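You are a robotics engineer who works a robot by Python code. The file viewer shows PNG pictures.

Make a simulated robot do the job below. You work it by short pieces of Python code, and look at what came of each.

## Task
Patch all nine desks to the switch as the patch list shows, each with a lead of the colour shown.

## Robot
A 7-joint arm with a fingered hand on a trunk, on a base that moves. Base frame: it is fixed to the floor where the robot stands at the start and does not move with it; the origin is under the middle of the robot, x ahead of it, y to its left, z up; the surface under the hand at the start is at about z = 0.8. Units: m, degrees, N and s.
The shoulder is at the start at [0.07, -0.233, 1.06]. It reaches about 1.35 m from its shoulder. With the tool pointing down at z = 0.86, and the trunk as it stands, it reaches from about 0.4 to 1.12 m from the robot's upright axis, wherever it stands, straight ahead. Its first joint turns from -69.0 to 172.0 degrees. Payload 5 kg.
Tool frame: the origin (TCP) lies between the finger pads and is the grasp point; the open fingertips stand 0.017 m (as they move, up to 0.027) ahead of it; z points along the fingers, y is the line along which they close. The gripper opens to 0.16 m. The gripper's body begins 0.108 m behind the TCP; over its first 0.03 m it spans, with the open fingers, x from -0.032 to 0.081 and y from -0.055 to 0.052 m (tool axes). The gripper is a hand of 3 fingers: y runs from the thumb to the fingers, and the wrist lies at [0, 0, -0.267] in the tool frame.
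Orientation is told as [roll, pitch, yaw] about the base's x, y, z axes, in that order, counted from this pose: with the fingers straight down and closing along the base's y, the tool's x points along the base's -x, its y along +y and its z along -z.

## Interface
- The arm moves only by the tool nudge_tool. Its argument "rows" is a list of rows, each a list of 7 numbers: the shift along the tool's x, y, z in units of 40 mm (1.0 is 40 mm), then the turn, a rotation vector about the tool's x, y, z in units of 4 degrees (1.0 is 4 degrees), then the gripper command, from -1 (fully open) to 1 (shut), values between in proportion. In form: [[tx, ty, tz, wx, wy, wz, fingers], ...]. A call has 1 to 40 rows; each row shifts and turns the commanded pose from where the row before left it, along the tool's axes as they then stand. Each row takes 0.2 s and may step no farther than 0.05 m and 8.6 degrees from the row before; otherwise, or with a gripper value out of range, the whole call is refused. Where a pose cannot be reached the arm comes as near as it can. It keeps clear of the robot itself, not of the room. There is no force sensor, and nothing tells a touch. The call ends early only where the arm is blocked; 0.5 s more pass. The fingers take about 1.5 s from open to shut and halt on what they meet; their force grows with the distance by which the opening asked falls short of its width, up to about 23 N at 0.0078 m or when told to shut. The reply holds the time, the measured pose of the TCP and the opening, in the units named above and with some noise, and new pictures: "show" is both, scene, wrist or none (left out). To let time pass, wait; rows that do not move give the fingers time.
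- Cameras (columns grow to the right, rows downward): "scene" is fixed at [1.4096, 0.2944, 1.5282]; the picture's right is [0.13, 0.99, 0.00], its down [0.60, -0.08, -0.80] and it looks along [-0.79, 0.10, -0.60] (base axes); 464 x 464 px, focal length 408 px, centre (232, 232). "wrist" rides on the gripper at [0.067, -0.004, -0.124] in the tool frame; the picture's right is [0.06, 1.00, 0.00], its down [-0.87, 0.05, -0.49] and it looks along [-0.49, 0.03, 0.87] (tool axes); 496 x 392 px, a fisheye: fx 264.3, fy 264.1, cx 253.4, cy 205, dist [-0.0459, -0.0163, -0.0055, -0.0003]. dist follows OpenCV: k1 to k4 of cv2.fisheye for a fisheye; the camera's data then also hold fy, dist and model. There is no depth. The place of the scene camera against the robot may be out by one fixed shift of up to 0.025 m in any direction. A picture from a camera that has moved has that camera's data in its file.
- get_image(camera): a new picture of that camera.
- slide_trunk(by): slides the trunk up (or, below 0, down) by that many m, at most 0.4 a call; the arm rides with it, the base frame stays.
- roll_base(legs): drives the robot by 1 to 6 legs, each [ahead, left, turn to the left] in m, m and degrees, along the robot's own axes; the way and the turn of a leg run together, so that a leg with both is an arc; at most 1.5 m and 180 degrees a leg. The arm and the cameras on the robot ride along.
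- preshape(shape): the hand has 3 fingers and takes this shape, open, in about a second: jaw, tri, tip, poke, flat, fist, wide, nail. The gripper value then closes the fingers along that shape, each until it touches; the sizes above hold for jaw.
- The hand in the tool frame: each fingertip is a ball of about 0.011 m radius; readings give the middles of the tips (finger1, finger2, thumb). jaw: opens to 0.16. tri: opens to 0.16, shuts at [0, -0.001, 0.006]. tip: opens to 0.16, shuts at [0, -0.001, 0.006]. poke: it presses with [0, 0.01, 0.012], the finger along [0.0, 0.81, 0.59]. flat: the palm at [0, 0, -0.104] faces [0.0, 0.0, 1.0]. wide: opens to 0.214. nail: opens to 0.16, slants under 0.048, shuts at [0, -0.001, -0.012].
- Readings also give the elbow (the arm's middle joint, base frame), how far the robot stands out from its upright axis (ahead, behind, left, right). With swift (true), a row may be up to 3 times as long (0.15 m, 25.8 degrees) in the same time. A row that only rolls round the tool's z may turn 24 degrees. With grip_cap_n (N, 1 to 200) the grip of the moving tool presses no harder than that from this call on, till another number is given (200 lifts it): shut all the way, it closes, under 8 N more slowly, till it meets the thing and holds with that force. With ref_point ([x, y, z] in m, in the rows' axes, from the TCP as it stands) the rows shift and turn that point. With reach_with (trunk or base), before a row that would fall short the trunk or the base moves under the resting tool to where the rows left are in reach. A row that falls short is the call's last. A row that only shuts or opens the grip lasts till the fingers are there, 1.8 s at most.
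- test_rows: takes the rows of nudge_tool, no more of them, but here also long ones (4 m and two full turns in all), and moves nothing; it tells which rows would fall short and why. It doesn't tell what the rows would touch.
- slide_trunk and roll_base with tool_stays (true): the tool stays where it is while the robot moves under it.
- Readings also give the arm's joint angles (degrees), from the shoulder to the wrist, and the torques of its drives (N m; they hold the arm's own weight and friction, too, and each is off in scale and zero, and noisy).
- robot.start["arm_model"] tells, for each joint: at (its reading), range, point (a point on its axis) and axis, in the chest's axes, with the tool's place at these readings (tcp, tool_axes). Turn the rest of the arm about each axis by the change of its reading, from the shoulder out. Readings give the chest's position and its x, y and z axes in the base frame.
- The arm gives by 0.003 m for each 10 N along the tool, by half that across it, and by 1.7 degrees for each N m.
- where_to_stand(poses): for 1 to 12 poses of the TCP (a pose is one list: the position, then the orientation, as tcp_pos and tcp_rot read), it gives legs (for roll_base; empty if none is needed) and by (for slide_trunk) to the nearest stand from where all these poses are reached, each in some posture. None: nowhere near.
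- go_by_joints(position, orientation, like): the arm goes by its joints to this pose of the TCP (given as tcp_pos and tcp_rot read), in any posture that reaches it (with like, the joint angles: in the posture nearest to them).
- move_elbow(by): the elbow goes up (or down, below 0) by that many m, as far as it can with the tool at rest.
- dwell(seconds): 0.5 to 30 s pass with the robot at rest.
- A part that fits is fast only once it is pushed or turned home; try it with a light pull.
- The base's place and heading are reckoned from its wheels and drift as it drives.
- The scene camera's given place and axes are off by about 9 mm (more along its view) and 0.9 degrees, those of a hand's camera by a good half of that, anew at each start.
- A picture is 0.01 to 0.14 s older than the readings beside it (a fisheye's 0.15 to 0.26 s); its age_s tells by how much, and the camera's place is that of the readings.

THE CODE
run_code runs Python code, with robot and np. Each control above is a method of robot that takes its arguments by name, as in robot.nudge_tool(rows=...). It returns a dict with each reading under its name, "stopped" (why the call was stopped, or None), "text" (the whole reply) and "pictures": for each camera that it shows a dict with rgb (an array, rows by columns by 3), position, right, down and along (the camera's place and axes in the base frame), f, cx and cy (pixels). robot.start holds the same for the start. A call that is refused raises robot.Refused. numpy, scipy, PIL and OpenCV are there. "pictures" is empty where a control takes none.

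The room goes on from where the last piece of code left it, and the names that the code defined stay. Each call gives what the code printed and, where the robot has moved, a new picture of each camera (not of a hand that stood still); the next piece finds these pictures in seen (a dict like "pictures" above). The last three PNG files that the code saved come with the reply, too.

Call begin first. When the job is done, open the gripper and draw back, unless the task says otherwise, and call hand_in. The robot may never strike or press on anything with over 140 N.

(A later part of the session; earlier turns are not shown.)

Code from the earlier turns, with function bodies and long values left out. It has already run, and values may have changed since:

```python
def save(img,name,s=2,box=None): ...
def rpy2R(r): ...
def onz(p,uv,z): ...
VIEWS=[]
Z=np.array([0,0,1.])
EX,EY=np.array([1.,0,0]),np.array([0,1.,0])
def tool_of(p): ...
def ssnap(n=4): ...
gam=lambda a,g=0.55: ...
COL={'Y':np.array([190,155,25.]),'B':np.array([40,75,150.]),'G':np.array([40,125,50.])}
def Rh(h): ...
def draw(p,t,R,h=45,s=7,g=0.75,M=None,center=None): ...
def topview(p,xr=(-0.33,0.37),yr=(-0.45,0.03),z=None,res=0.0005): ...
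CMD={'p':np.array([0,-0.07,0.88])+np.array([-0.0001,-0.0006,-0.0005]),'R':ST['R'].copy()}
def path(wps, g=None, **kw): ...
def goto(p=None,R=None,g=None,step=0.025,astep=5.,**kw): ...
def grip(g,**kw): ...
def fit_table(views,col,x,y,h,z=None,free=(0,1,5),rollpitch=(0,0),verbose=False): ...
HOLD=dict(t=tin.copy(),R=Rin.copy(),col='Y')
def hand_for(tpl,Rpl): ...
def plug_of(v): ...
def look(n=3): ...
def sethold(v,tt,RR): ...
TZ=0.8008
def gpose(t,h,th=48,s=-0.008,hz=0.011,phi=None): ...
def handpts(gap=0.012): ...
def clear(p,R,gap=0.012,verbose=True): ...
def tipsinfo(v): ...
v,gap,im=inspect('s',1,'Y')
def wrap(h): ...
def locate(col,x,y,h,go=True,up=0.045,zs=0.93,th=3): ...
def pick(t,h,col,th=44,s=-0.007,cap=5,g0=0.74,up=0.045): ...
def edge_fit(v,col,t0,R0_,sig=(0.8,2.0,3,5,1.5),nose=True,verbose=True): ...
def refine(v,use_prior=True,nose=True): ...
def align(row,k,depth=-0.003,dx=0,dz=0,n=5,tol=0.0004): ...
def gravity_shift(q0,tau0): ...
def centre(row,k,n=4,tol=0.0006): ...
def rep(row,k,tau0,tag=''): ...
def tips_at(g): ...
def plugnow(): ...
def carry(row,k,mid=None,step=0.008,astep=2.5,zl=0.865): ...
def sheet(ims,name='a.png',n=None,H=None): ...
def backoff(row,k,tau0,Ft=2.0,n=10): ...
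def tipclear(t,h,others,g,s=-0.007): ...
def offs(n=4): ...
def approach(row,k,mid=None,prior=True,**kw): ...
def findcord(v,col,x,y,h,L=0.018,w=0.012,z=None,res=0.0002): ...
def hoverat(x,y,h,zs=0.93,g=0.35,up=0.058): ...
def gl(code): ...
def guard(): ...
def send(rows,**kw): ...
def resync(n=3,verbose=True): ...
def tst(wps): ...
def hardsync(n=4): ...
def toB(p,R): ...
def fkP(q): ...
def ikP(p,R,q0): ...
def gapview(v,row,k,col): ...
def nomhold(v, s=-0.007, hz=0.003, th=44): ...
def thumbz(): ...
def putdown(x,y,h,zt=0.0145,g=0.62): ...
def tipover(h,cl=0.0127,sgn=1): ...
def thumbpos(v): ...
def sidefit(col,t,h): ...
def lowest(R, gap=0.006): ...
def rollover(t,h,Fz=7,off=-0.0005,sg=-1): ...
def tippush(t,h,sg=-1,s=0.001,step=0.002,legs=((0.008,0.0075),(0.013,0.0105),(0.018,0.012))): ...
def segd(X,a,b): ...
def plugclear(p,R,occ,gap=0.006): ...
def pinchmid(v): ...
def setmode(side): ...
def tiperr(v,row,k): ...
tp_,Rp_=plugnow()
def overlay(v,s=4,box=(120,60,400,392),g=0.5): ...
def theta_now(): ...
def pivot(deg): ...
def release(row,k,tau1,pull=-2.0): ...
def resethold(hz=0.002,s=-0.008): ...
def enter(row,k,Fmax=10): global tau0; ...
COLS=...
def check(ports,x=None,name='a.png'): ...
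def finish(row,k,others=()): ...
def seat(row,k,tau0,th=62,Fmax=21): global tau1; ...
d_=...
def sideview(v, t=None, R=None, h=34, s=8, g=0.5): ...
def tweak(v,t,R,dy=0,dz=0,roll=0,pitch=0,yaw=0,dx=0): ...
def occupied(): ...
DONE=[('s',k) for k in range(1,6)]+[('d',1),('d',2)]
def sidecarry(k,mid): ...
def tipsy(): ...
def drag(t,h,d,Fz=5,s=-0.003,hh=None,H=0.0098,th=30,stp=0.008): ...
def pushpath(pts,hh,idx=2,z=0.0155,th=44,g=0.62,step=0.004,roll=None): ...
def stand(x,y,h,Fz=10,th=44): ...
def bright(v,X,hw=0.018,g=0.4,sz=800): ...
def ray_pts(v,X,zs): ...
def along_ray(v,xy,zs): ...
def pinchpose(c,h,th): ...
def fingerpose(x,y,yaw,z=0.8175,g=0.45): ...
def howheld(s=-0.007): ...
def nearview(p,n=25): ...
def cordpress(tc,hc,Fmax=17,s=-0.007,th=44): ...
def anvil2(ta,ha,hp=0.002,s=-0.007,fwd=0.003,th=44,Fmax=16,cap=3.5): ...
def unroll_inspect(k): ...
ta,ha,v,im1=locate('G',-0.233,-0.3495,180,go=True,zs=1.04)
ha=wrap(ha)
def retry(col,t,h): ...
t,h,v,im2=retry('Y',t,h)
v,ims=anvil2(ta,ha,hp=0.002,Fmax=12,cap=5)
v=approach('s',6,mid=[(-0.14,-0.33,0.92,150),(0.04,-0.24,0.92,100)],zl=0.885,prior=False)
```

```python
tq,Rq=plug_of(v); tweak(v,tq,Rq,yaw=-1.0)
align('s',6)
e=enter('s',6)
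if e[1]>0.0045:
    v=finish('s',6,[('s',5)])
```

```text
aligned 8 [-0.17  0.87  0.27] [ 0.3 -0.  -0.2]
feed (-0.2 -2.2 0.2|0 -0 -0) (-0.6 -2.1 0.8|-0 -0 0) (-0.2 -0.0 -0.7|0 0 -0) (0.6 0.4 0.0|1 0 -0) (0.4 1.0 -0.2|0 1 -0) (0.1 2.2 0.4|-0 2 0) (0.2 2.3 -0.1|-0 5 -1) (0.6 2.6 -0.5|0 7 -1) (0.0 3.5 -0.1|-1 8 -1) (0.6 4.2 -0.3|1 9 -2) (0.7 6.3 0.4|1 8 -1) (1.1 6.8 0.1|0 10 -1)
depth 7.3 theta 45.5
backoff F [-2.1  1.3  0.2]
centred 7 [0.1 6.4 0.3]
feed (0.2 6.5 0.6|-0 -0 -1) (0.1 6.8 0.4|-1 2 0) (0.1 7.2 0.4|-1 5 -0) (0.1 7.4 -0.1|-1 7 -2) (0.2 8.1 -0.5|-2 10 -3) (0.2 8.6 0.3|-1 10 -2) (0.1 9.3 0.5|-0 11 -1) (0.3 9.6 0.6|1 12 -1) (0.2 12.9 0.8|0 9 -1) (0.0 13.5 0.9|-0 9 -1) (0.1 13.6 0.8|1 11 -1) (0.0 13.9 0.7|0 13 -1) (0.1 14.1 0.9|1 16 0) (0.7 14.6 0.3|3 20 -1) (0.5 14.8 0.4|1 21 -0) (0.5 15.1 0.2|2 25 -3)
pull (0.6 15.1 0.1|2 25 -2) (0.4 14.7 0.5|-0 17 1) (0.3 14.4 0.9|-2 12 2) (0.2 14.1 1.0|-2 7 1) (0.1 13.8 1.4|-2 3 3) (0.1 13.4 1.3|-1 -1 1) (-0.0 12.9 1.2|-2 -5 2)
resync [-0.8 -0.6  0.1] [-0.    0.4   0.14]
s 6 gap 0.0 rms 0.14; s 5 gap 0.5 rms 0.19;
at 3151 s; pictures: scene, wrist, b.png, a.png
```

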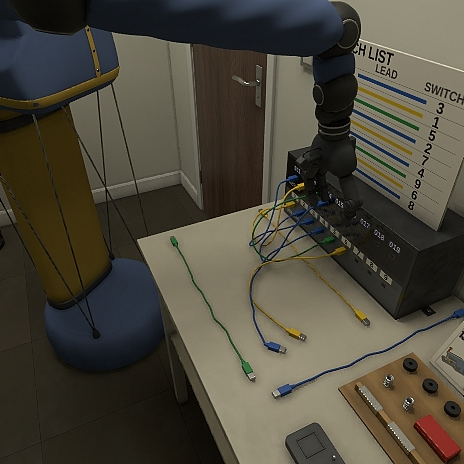

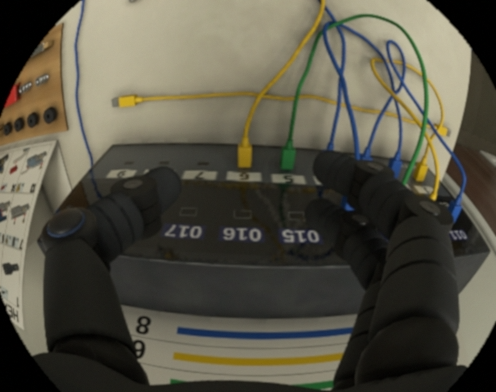

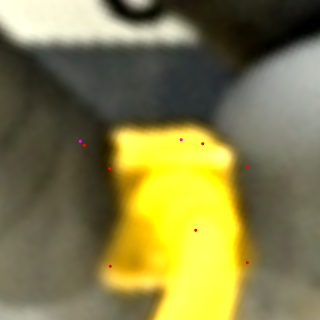

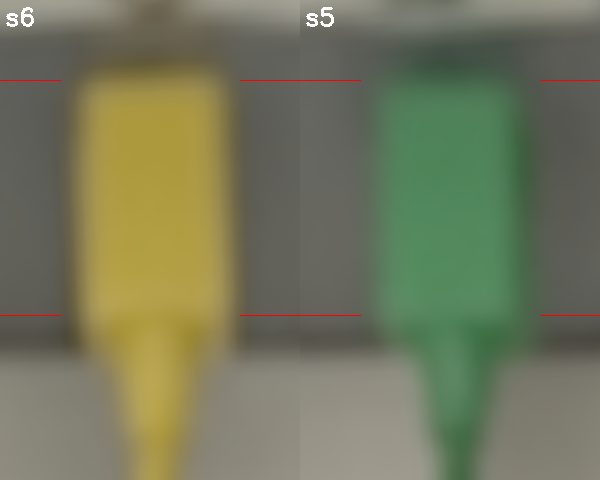

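```python
DONE.append(('s',6))
goto(np.array([0.19,-0.075,0.93]),rpy2R([0,-8,90]),g=0.55,step=0.02)
resync(2)
v=look(6)
o=fit_table([v],'Y',0.201,-0.063,0,verbose=True); t,h=o[0],o[2]
R_=rpy2R([0,-12,90]); tb=tips_at(0.55)[2]
q0_=np.array([t[0]-0.002,t[1]+0.0225,TZ+0.0165])
print(clear(q0_-R_@tb,R_,0.036),plugclear(q0_-R_@tb,R_,DONE,0.036),np.round(q0_+(tips_at(0.55)-tb)@R_.T,4))
sheet([draw(v,o[0],o[1],40,6)])
```

```text
resync [-0.1 -1.1  0.1] [-0.1  -0.3   0.24]
plug Y [ 0.2002 -0.0641  0.8057] h -0.5 rms 0.031 rp [0. 0.]
box clearance 15.7 mm (ball)
0.015704659554319343 [(np.float64(-1.4), 'nail', 'table', 0), (np.float64(0.7), 'nail', 'table', 0), (np.float64(1.4), 'ball', 'table', 0)] [[ 0.1392 -0.056   0.8132]
 [ 0.1392 -0.0267  0.8194]
 [ 0.1982 -0.0416  0.8173]]
at 3155 s; pictures: scene, wrist, a.png
```

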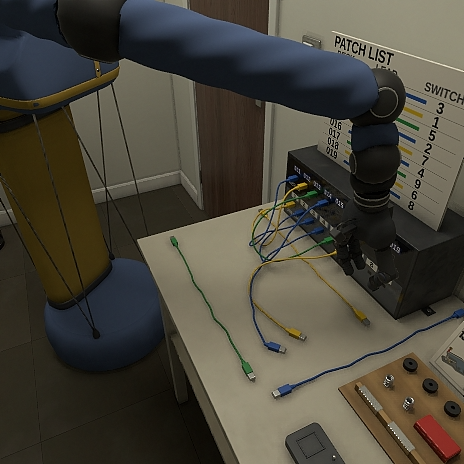

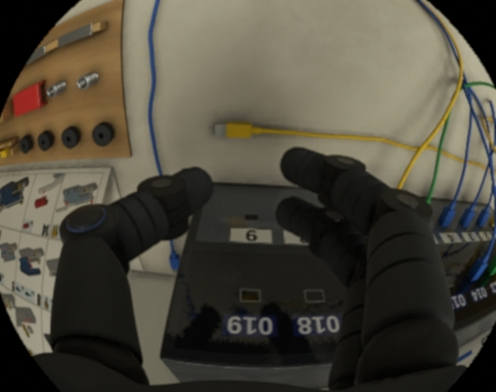

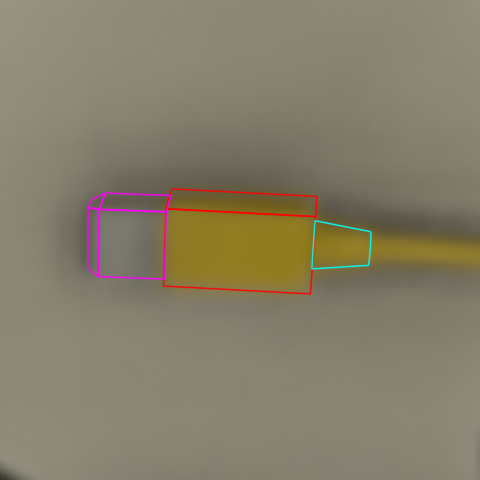

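```python
import inspect as _insp
s_=ssnap(6); 
save(gam(topview(s_,res=0.0007),0.7),'b.png',1)
v=look(3)
save(gam(v['rgb'],0.7),'a.png',2)
```

```text
at 3156 s; pictures: scene, wrist, b.png, a.png
```

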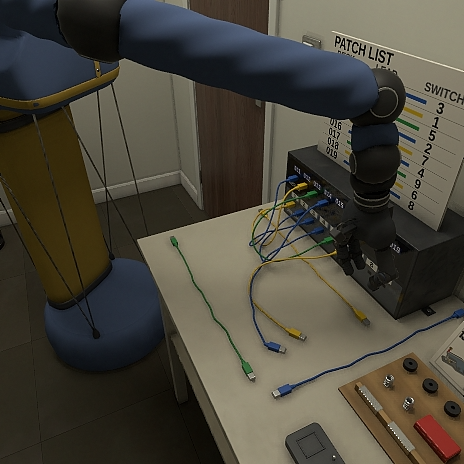

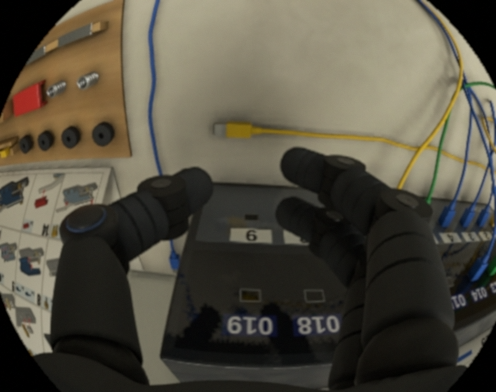

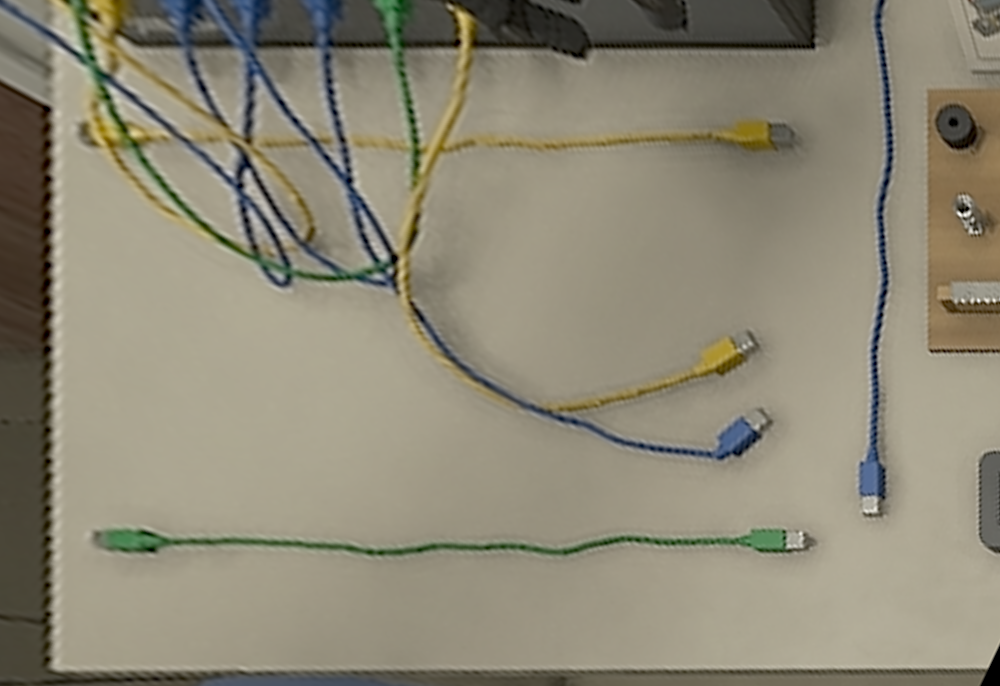

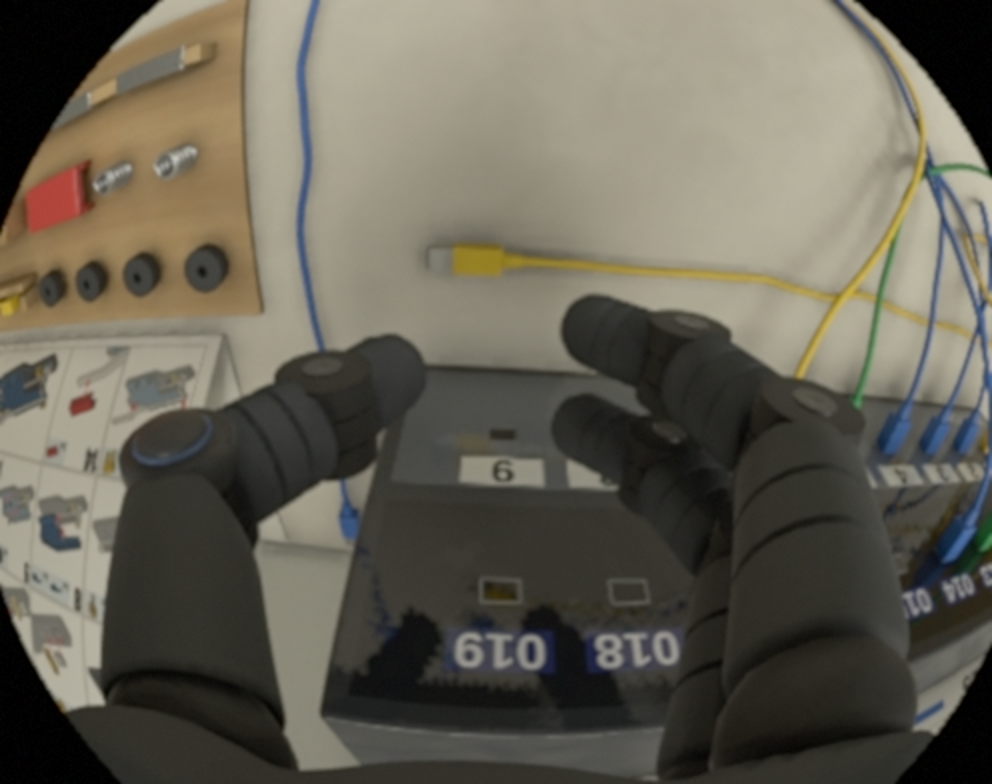

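```python
for pit_ in (-4,-6,-8):
    R_=rpy2R([0,pit_,90]); tb_=tips_at(0.55)[2]
    p_=np.array([0.198,-0.0416,TZ+0.0172])-R_@tb_
    o_=sorted([(round(((p_+R_@np.array(X_))[2]-r_-TZ)*1000,1),nm_) for nm_,X_,r_ in handpts(0.036)])[:4]
    print(pit_,np.round(p_,4),round(clear(p_,R_,0.036)*1000,1),o_)
    print(np.round(p_+tips_at(0.55)@R_.T,4))
for y_ in (-0.09,-0.1,-0.11,-0.12):
  for h_ in (-25,-10,0,10):
    pg_,Rg_=gpose(np.array([0.2,y_,0.8057]),h_,44,-0.007); print(y_,h_,round(clear(pg_,Rg_,0.021,False)*1000,1),end=' | ')
  print()
```

```text
box clearance 10.3 mm (wrist)
-4 [ 0.168  -0.0419  0.823 ] 10.3 [(np.float64(1.8), 'nail'), (np.float64(2.5), 'nail'), (np.float64(2.8), 'tnail'), (np.float64(3.7), 'tnail')]
[[ 0.139  -0.0565  0.816 ]
 [ 0.139  -0.0266  0.818 ]
 [ 0.198  -0.0416  0.818 ]]
box clearance 15.1 mm (dip)
-6 [ 0.168  -0.0421  0.823 ] 15.1 [(np.float64(1.2), 'nail'), (np.float64(2.2), 'nail'), (np.float64(2.6), 'tnail'), (np.float64(3.6), 'ball')]
[[ 0.139  -0.0564  0.8154]
 [ 0.139  -0.0266  0.8186]
 [ 0.198  -0.0416  0.818 ]]
box clearance 15.6 mm (ball)
-8 [ 0.168  -0.0423  0.823 ] 15.6 [(np.float64(0.5), 'nail'), (np.float64(1.9), 'nail'), (np.float64(2.5), 'tnail'), (np.float64(3.1), 'ball')]
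[[ 0.139  -0.0563  0.8149]
 [ 0.139  -0.0266  0.8191]
 [ 0.198  -0.0416  0.818 ]]
-0.09 -25 -28.6 | -0.09 -10 14.4 | -0.09 0 18.9 | -0.09 10 25.1 | 
-0.1 -25 -19.4 | -0.1 -10 24.4 | -0.1 0 28.9 | -0.1 10 35.1 | 
-0.11 -25 -9.9 | -0.11 -10 34.4 | -0.11 0 38.9 | -0.11 10 45.1 | 
-0.12 -25 -0.1 | -0.12 -10 44.4 | -0.12 0 48.9 | -0.12 10 55.1 |
at 3156 s; pictures: none, as the robot has not moved
```

```python
R_=rpy2R([0,-4.5,90]); tb_=tips_at(0.55)[2]
Q0_=np.array([0.199,-0.0425,TZ+0.0168])
goto(Q0_+Z*0.06-EY*0.004-R_@tb_,R_,g=0.55,step=0.01,astep=2)
resync(3)
goto(Q0_+Z*0.012-R_@tb_,R_,step=0.006)
v=look(3); a_,B_=tool_of(v); print(v.get('nf'),np.round(a_-CMD['p'],4))
off_=Q0_+Z*0.012-(a_+B_@np.array(v['tips'][2])); print('off',np.round(off_*1000,1))
sheet([draw(v,t,Rh(h),60,6)])
```

```text
resync [ 1.2  0.2 -0.5] [-0.1   0.27 -0.2 ]
4 [-0.0002  0.0021  0.0006]
off [ 1.3 -1.4 -0.1]
at 3163 s; pictures: scene, wrist, a.png
```

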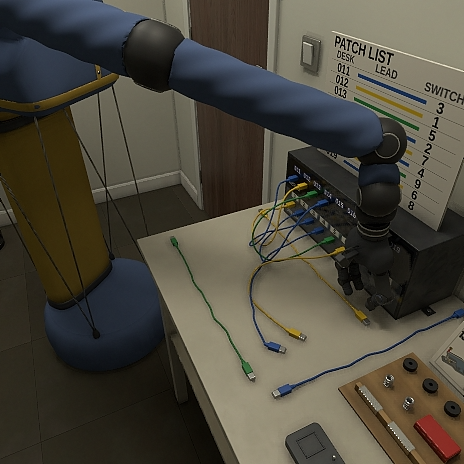

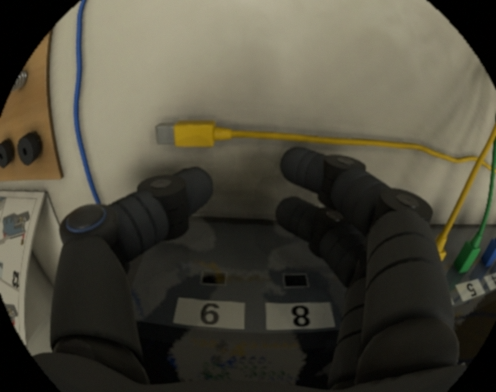

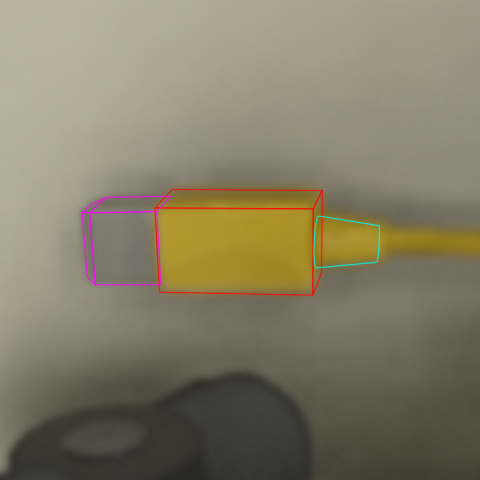

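```python
p0_=CMD['p']+np.clip(off_,-0.003,0.003)-Z*0.012-EX*0.001; Rc_=CMD['R'].copy()
path([(p0_+Z*0.004,Rc_,0.004,3),(p0_,Rc_,0.002,3),(p0_-EY*0.02,Rc_,0.003,3)])
v1_=look(2)
path([(p0_-EY*0.042,Rc_,0.003,3),(p0_-EY*0.038+Z*0.03,Rc_,0.006,3)])
v=look(3)
sheet([gam(v1_['rgb'],0.7),gam(v['rgb'],0.7)],H=600)
```

```text
at 3171 s; pictures: scene, wrist, a.png
```

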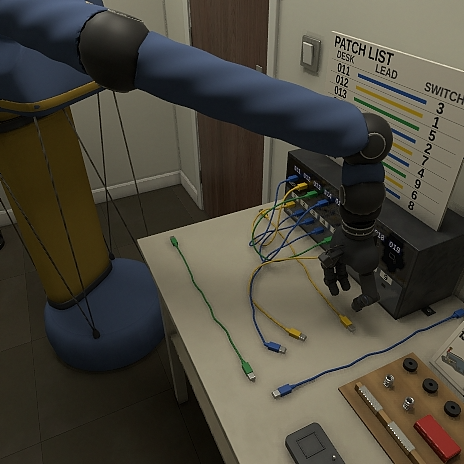

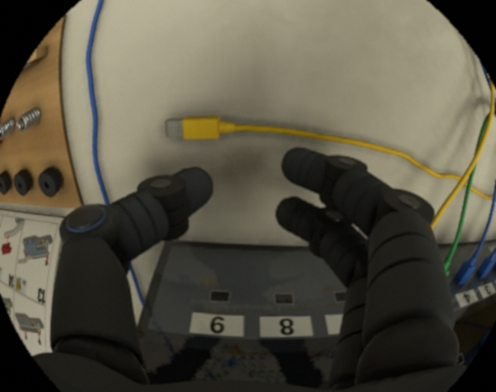

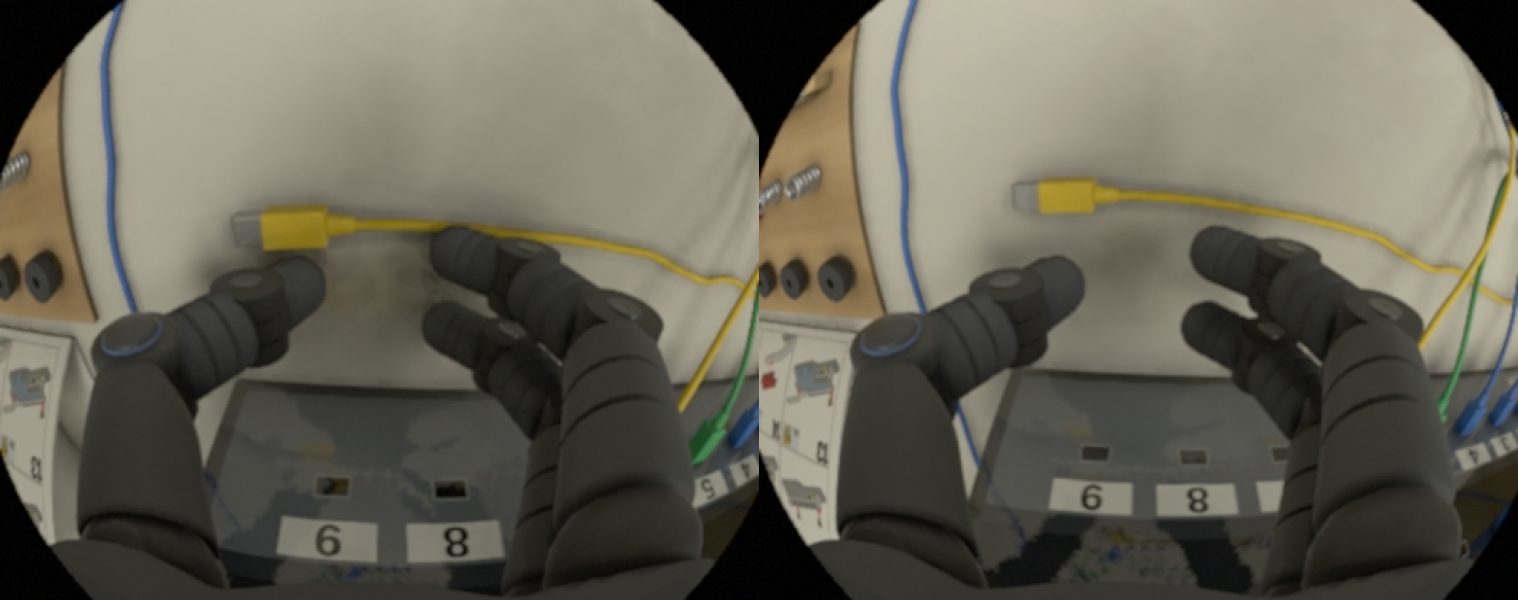

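```python
goto(CMD['p']+Z*0.04-EY*0.03,step=0.01)
ta,ha,v,ima_=locate('yellow',0.172,-0.205,18,go=True,zs=0.93); ha=wrap(ha); print(ta,ha)
imw_=gam(v['rgb'],0.7)
t,h,v,im=locate('yellow',0.198,-0.099,1,go=True,zs=0.9); h=wrap(h); print(t,h)
resync()
sheet([ima_,im,imw_])
```

```text
Traceback (most recent call last):
  File "code206", line 2, in <module>
    ta,ha,v,ima_=locate('yellow',0.172,-0.205,18,go=True,zs=0.93); ha=wrap(ha); print(ta,ha)
                 ~~~~~~^^^^^^^^^^^^^^^^^^^^^^^^^^^^^^^^^^^^^^^^^^
  File "code76", line 18, in locate
    v=look(4); t,Rp,h,rms=fit_table([v],col,x,y,h,verbose=True); return t,wrap(h),v,draw(v,t,Rp,40,6)
                          ~~~~~~~~~^^^^^^^^^^^^^^^^^^^^^^^^^^^^
  File "code40", line 7, in fit_table
    yy,xx=np.nonzero(roi(p,t,R,m)&~darkmask(p)); b=chroma(p['rgb'],col).astype(np.float32)
                                                   ~~~~~~^^^^^^^^^^^^^^
  File "code28", line 39, in chroma
    b=BG/np.linalg.norm(BG); c=COL[col]-b*(COL[col]@b); return rgb@c/(c@c)
                               ~~~^^^^^
KeyError: 'yellow'
at 3180 s; pictures: scene, wrist
```

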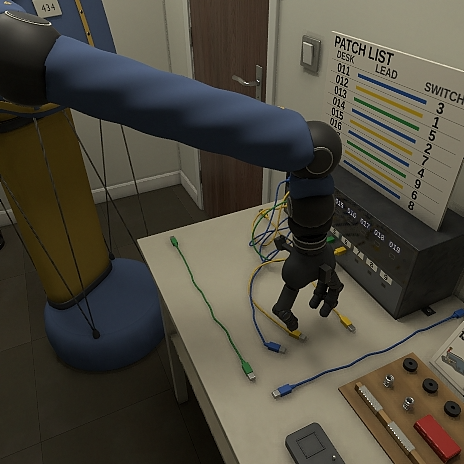

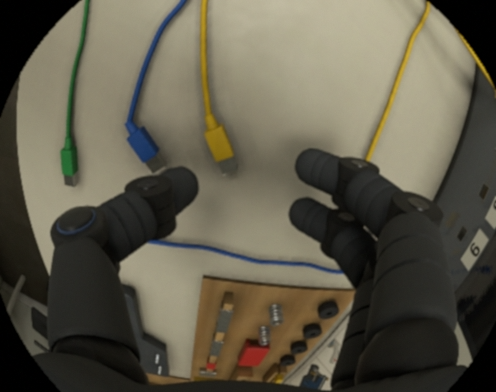

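```python
print(COL.keys(),COLS)
v=look(4)
X_=onz(v,np.array([[219.,143.],[143.,143.]]),TZ+0.007); print(X_)
ta,Rp_,ha,rms_=fit_table([v],'y',X_[0,0],X_[0,1],33,verbose=True); ha=wrap(ha); ima_=draw(v,ta,Rp_,40,6)
tb1_,Rp_,hb1_,rms_=fit_table([v],'b',X_[1,0],X_[1,1],45,verbose=True); imb_=draw(v,tb1_,Rp_,40,6)
print(ta,ha,tb1_,hb1_)
sheet([ima_,imb_])
```

```text
dict_keys(['Y', 'B', 'G']) {('s', 1): 'Y', ('s', 2): 'B', ('s', 3): 'B', ('s', 4): 'B', ('s', 5): 'G', ('s', 6): 'Y', ('s', 7): 'Y', ('s', 8): 'B', ('s', 9): 'G', ('d', 1): 'B', ('d', 2): 'Y', ('d', 3): 'G', ('d', 4): 'B', ('d', 5): 'Y', ('d', 6): 'B', ('d', 7): 'G', ('d', 8): 'Y', ('d', 9): 'B'}
[[ 0.1765 -0.2201  0.8078]
 [ 0.1856 -0.276   0.8078]]
Traceback (most recent call last):
  File "code207", line 4, in <module>
    ta,Rp_,ha,rms_=fit_table([v],'y',X_[0,0],X_[0,1],33,verbose=True); ha=wrap(ha); ima_=draw(v,ta,Rp_,40,6)
                   ~~~~~~~~~^^^^^^^^^^^^^^^^^^^^^^^^^^^^^^^^^^^^^^^^^
  File "code40", line 7, in fit_table
    yy,xx=np.nonzero(roi(p,t,R,m)&~darkmask(p)); b=chroma(p['rgb'],col).astype(np.float32)
                                                   ~~~~~~^^^^^^^^^^^^^^
  File "code28", line 39, in chroma
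    b=BG/np.linalg.norm(BG); c=COL[col]-b*(COL[col]@b); return rgb@c/(c@c)
                               ~~~^^^^^
KeyError: 'y'
at 3180 s; pictures: scene, wrist
```

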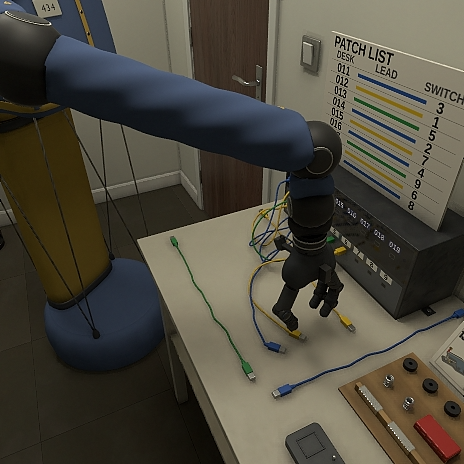

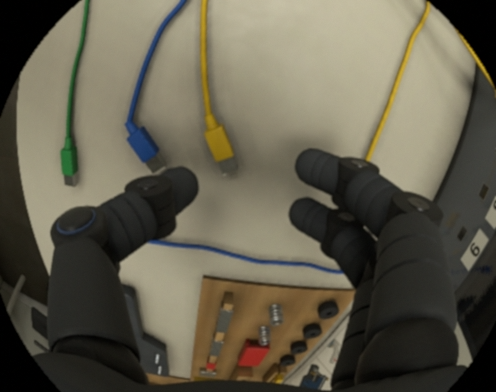

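```python
ta,Rp_,ha,rms_=fit_table([v],'Y',X_[0,0],X_[0,1],33,verbose=True); ha=wrap(ha); ima_=draw(v,ta,Rp_,40,6)
tb1_,Rp_,hb1_,rms_=fit_table([v],'B',X_[1,0],X_[1,1],45,verbose=True); imb_=draw(v,tb1_,Rp_,40,6)
print(ta,ha,tb1_,hb1_)
ta,ha,v,imc_=locate('Y',ta[0],ta[1],ha,go=False); ha=wrap(ha); print(ta,ha)
sheet([ima_,imb_,imc_])
```

```text
plug Y [ 0.176  -0.2206  0.8057] h 31.4 rms 0.044 rp [0. 0.]
plug B [ 0.1868 -0.2771  0.8057] h 41.6 rms 0.035 rp [0. 0.]
[ 0.176  -0.2206  0.8057] 31.36829833316517 [ 0.1868 -0.2771  0.8057] 41.64863757330528
plug Y [ 0.1763 -0.2214  0.8057] h 30.9 rms 0.042 rp [0. 0.]
[ 0.1763 -0.2214  0.8057] 30.913949540346294
at 3182 s; pictures: scene, wrist, a.png
```

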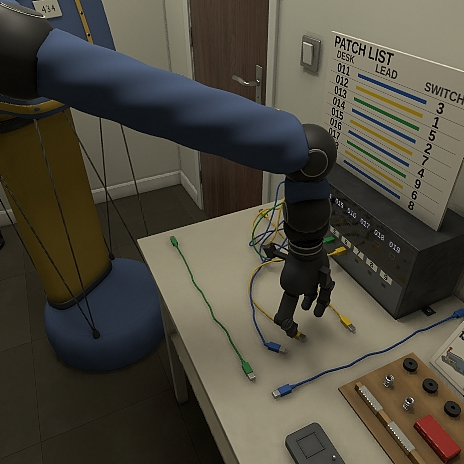

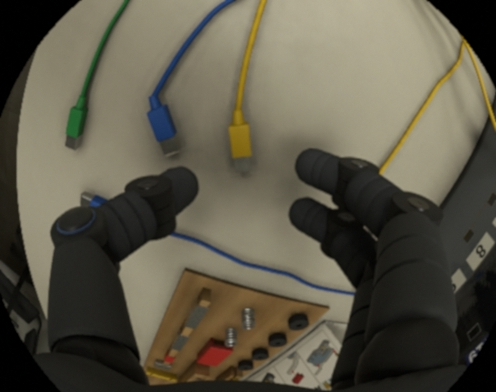

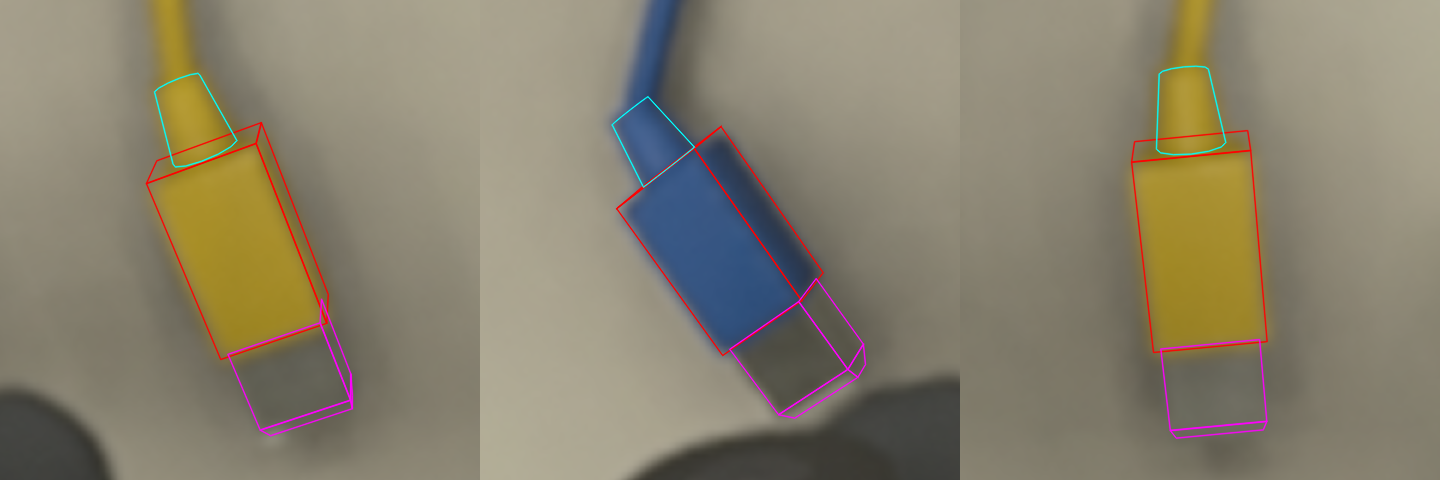

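```python
t,h,v,im=locate('Y',0.198,-0.099,1,go=True,zs=0.88); h=wrap(h); print(t,h)
resync()
sheet([im],'b.png')
setmode(False)
ims=pick(t,h,'Y',g0=0.77)
sheet(ims+howheld())
```

```text
plug Y [ 0.1989 -0.1038  0.8057] h 1.1 rms 0.043 rp [0. 0.]
[ 0.1989 -0.1038  0.8057] 1.1170262795767059
resync [-0.  -0.5  0.9] [ 0.01  0.05 -0.01]
hand fit [ 0.04 -0.46  0.64 -0.24  0.05  0.12  0.91 -2.67] rms 0.26 tip shift [ 0.04 -0.41  0.62]
touch 4.5 pressed 0.6 [  0.6   2.1 -10.5]
hand fit [ 0.04 -1.02  3.12  1.38  5.3   0.86  4.59  2.98] rms 0.46 tip shift [-0.07 -0.62  0.87]
hand fit [-0.02  0.12 -3.28 -7.34  5.78  4.46  5.75  2.45] rms 0.42 tip shift [-0.22  1.86 -5.86]
tips in plug frame [[-6.8, 17.2, 6.4], [6.3, -2.4, 26.1], [-9.6, -13.3, 5.3]] gap 0.0075
at 3211 s; pictures: scene, wrist, b.png, a.png
```

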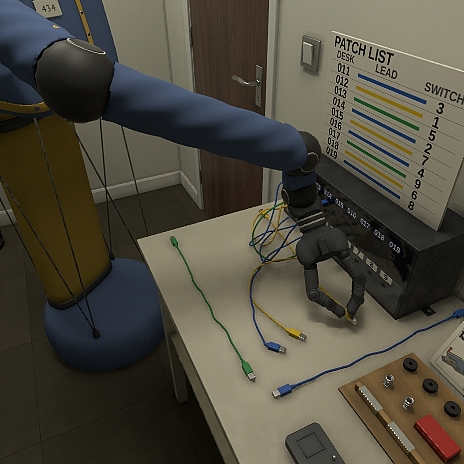

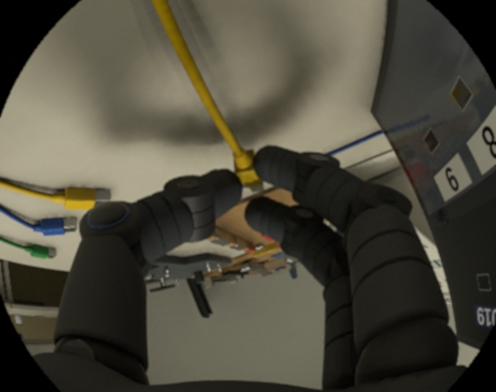

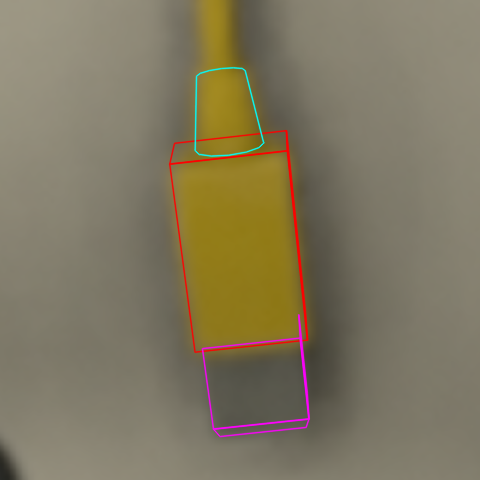

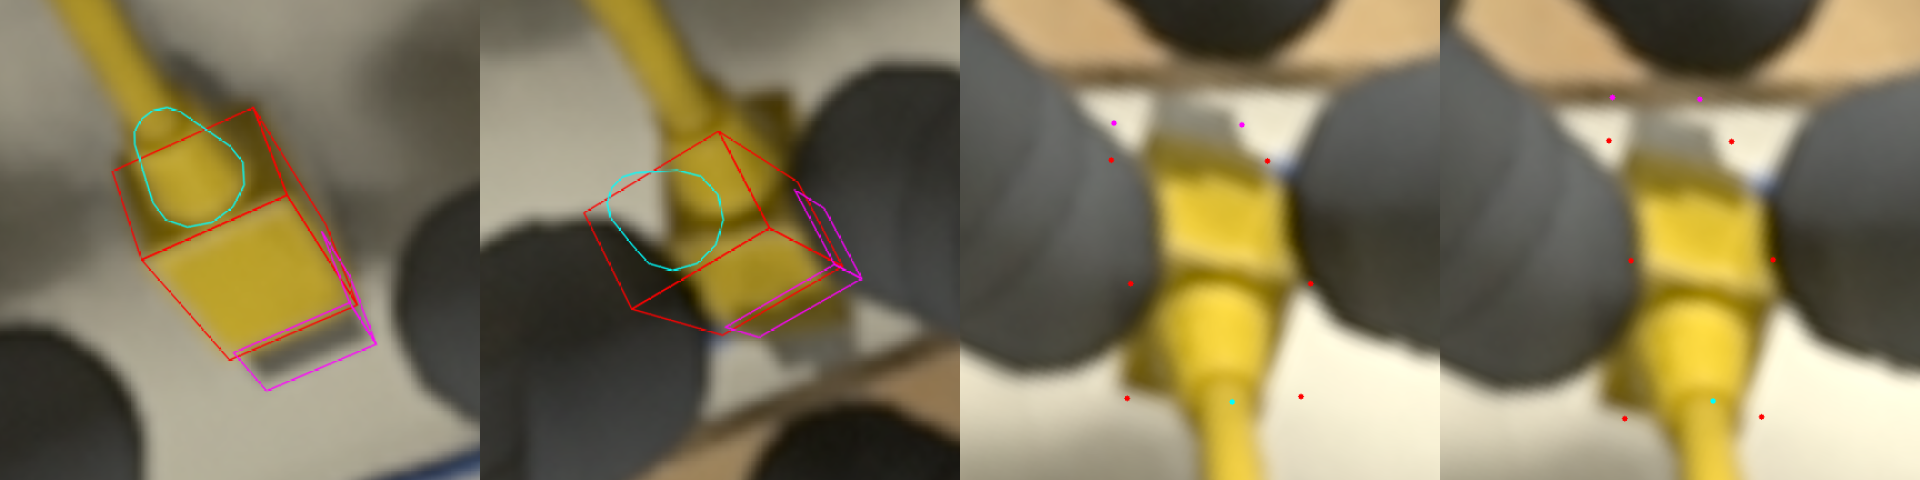

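```python
setmode(True)
v,ims=anvil2(ta,ha)
sheet(ims)
```

```text
resync [-0.3  2.2  0.5] [ 0.14 -0.27  0.14]
(-0.2 9.7|-0) (-0.0 9.9|0) (0.6 8.4|-2) (1.6 7.9|-3) (1.1 7.8|-5) (-0.2 4.1|1) (-2.1 4.0|-2) (0.7 3.1|-2) (-0.2 3.2|-3) (-0.8 3.2|-5) (-0.2 3.2|-5) (-0.0 2.9|-8) (0.3 2.7|-11) (-0.6 1.6|-14) (-0.4 1.5|-16) (-0.6 1.5|-15) (-0.5 1.4|-18)
F [ -2.5  -0.6 -17. ] tips 25.5
at 3243 s; pictures: scene, wrist, a.png
```

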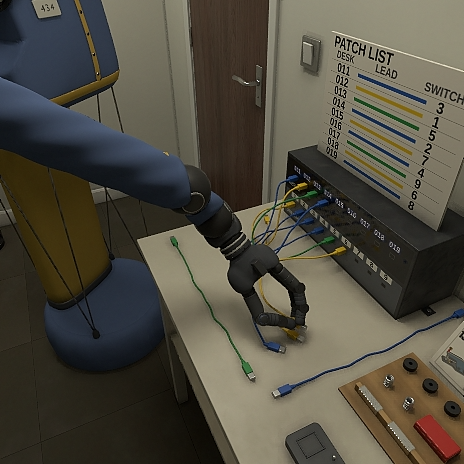

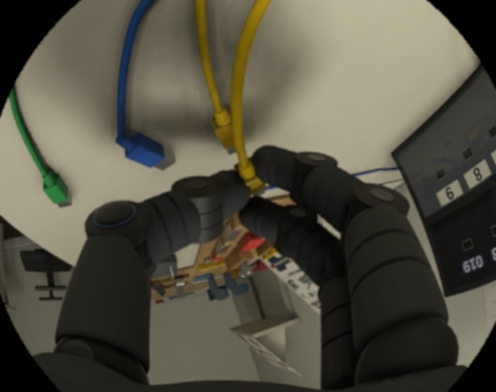

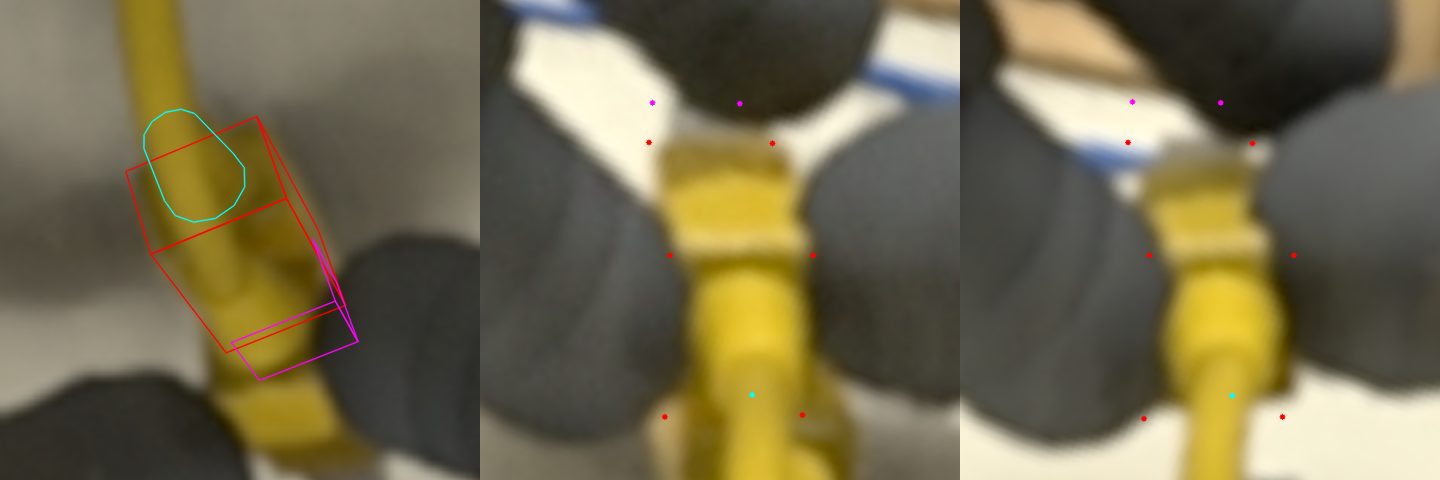

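```python
t0_,Rn=nomhold(v,s=-0.006,hz=0.0025)
o=edge_fit(v,'Y',t0_,Rn,nose=False)
sethold(v,o[0],o[1]); HOLD['col']='Y'; tipsinfo(v)
ims_=[sideview(v)]
tp_,Rp_=plugnow(); print(tp_)
w_=hand_for(np.array([0.235,-0.13,0.90]),Rh(15))
path([(CMD['p']+Z*0.03,None,0.008),(w_[0],w_[1],0.008,2.5)])
v=look(6); ims_.append(sideview(v)); sheet(ims_)
s_=ssnap(6); 
save(gam(topview(s_,res=0.0007),0.7),'b.png',1)
```

```text
edge fit [ 0.09 -1.13 -4.41  6.9   0.07] tip shift [-0.18  0.   -4.07] fr0.2 fr0.1 fr-0.2 fr-0.2 re0.0 re0.0 re-0.0 re0.0 re-0.2 re0.2
tips in plug frame [[-6.8, 10.7, 1.2], [8.8, -7.9, 18.9], [-6.0, -14.6, 4.3]] gap 0.0014
[ 0.1761 -0.2181  0.8404]
at 3247 s; pictures: scene, wrist, a.png, b.png
```

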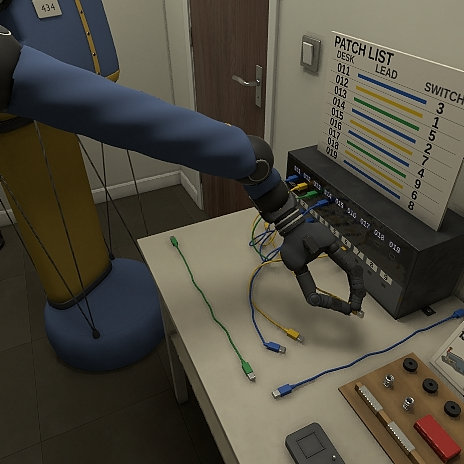

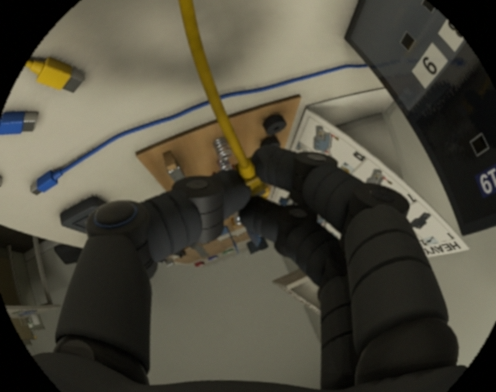

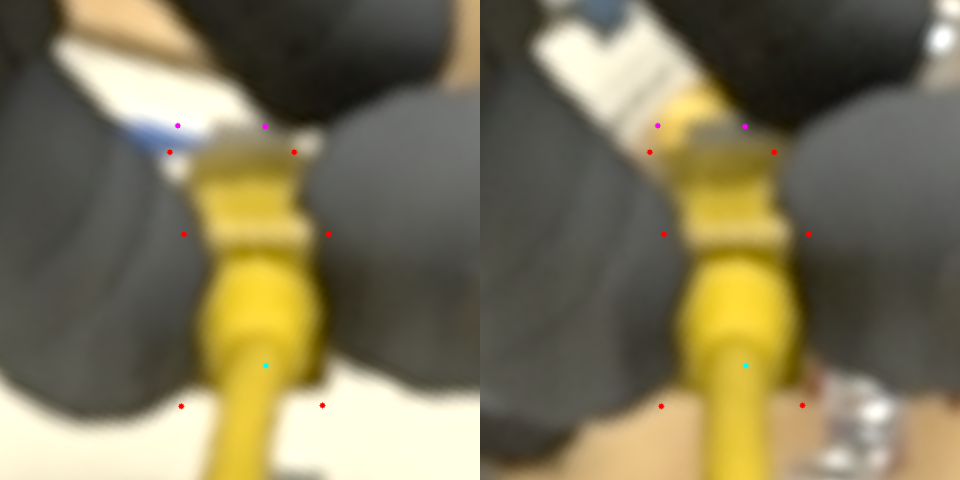

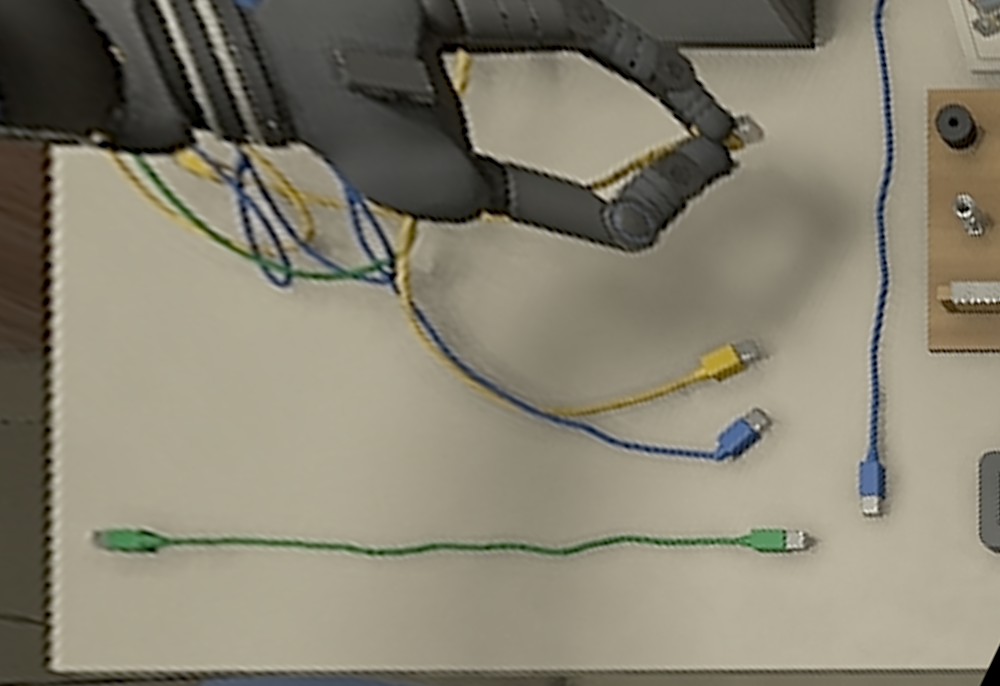

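```python
print(len(VIEWS))
d_=[(i_,round(1000*float(np.linalg.norm(np.array(v_['tips'][0])-np.array(v_['tips'][2]))),1)) for i_,v_ in enumerate(VIEWS) if 'tips' in v_]
last_=None; out_=[]
for i_,x_ in d_[-900:]:
    if last_ is None or abs(x_-last_)>1.2: out_.append((i_,x_)); last_=x_
print(out_)
print(v['tips'],v['gap'])
sheet([bright(v,plug_of(v)[0])],H=800)
```

```text
1149
Traceback (most recent call last):
  File "code212", line 2, in <module>
    d_=[(i_,round(1000*float(np.linalg.norm(np.array(v_['tips'][0])-np.array(v_['tips'][2]))),1)) for i_,v_ in enumerate(VIEWS) if 'tips' in v_]
                                                                                                                                   ^^^^^^^^^^^^
TypeError: argument of type 'NoneType' is not iterable
at 3247 s; pictures: none, as the robot has not moved
```

```python
d_=[(i_,round(1000*float(np.linalg.norm(np.array(v_['tips'][0])-np.array(v_['tips'][2]))),1)) for i_,v_ in enumerate(VIEWS) if v_ is not None and 'tips' in v_]
print(len(d_))
last_=None; out_=[]
for i_,x_ in d_[-900:]:
    if last_ is None or abs(x_-last_)>1.2: out_.append((i_,x_)); last_=x_
print(out_)
print(v['tips'],v['gap'])
sheet([bright(v,plug_of(v)[0])],H=800)
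```

```text
260
[(0, 103.5), (8, 149.6), (29, 102.7), (33, 150.7), (39, 127.4), (930, 29.9), (934, 27.5), (937, 30.6), (938, 19.8), (939, 125.9), (940, 47.6), (941, 19.2), (943, 67.9), (948, 77.3), (951, 44.7), (952, 31.2), (981, 29.3), (984, 30.6), (988, 28.9), (1003, 27.3), (1034, 80.9), (1035, 77.4), (1037, 44.2), (1038, 32.8), (1039, 19.5), (1040, 75.3), (1041, 44.2), (1042, 31.9), (1060, 30.5), (1080, 29.2), (1088, 31.3), (1091, 29.5), (1113, 95.3), (1114, 58.7), (1119, 75.4), (1123, 43.9), (1124, 33.0), (1125, 30.6), (1134, 29.0), (1146, 25.5)]
[[ 0.0149  0.0119  0.0063]
 [-0.0147  0.0069  0.0056]
 [ 0.0003 -0.0087  0.0027]] 0.0003
at 3247 s; pictures: a.png
```

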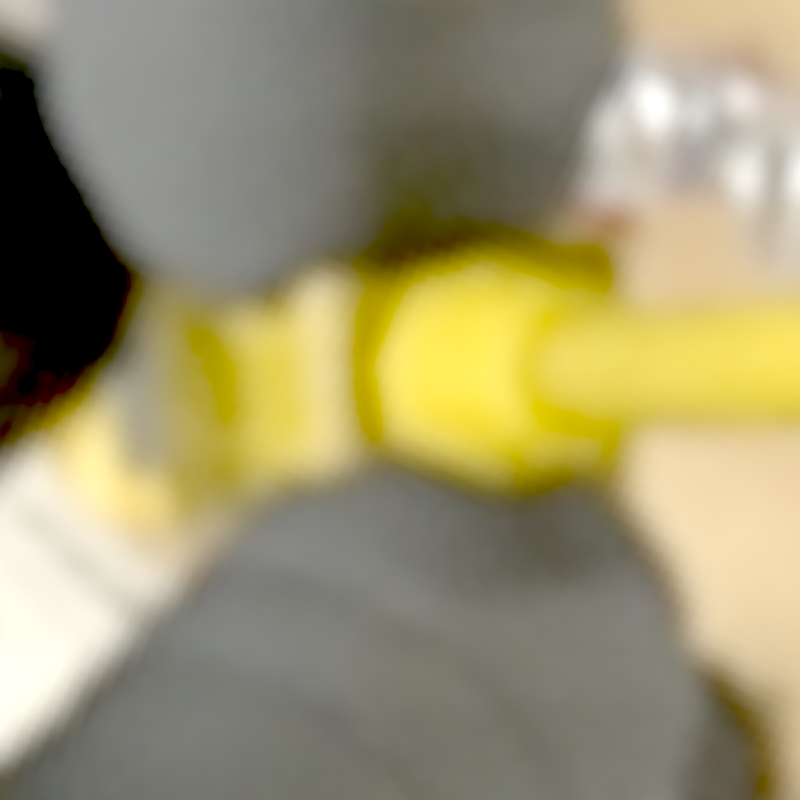

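```python
W_=[hand_for(np.array(q_),Rh(15)) for q_ in [(0.33,-0.14,0.97),(0.37,-0.14,1.04),(0.38,-0.14,1.11)]]
print(tst(W_))
for w_ in W_: clear(*w_)
```

```text
7 every row is in reach
fingertips at the last pose, as now bent (base frame): [[0.994, 0.627, 1.111], [1.017, 0.62, 1.129], [1.009, 0.606, 1.114]]
None
box clearance 99.4 mm (pip)
box clearance 147.6 mm (pip)
box clearance 199.1 mm (dip)
at 3247 s; pictures: scene, wrist
```

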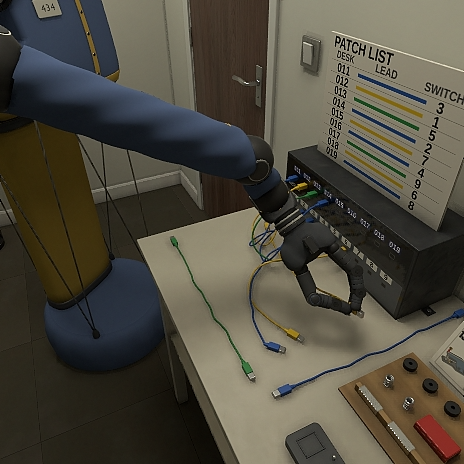

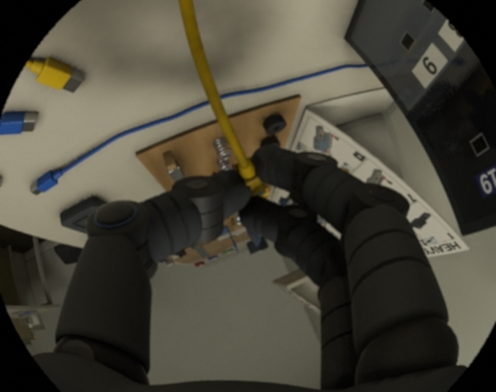

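```python
ims_=[]
for w_ in W_[:2]:
    path([(w_[0],w_[1],0.006,2.5)])
    s_=ssnap(4); ims_.append(gam(s_['rgb'][130:420,150:440],0.7))
sheet(ims_,H=870)
```

```text
at 3255 s; pictures: scene, wrist, a.png
```

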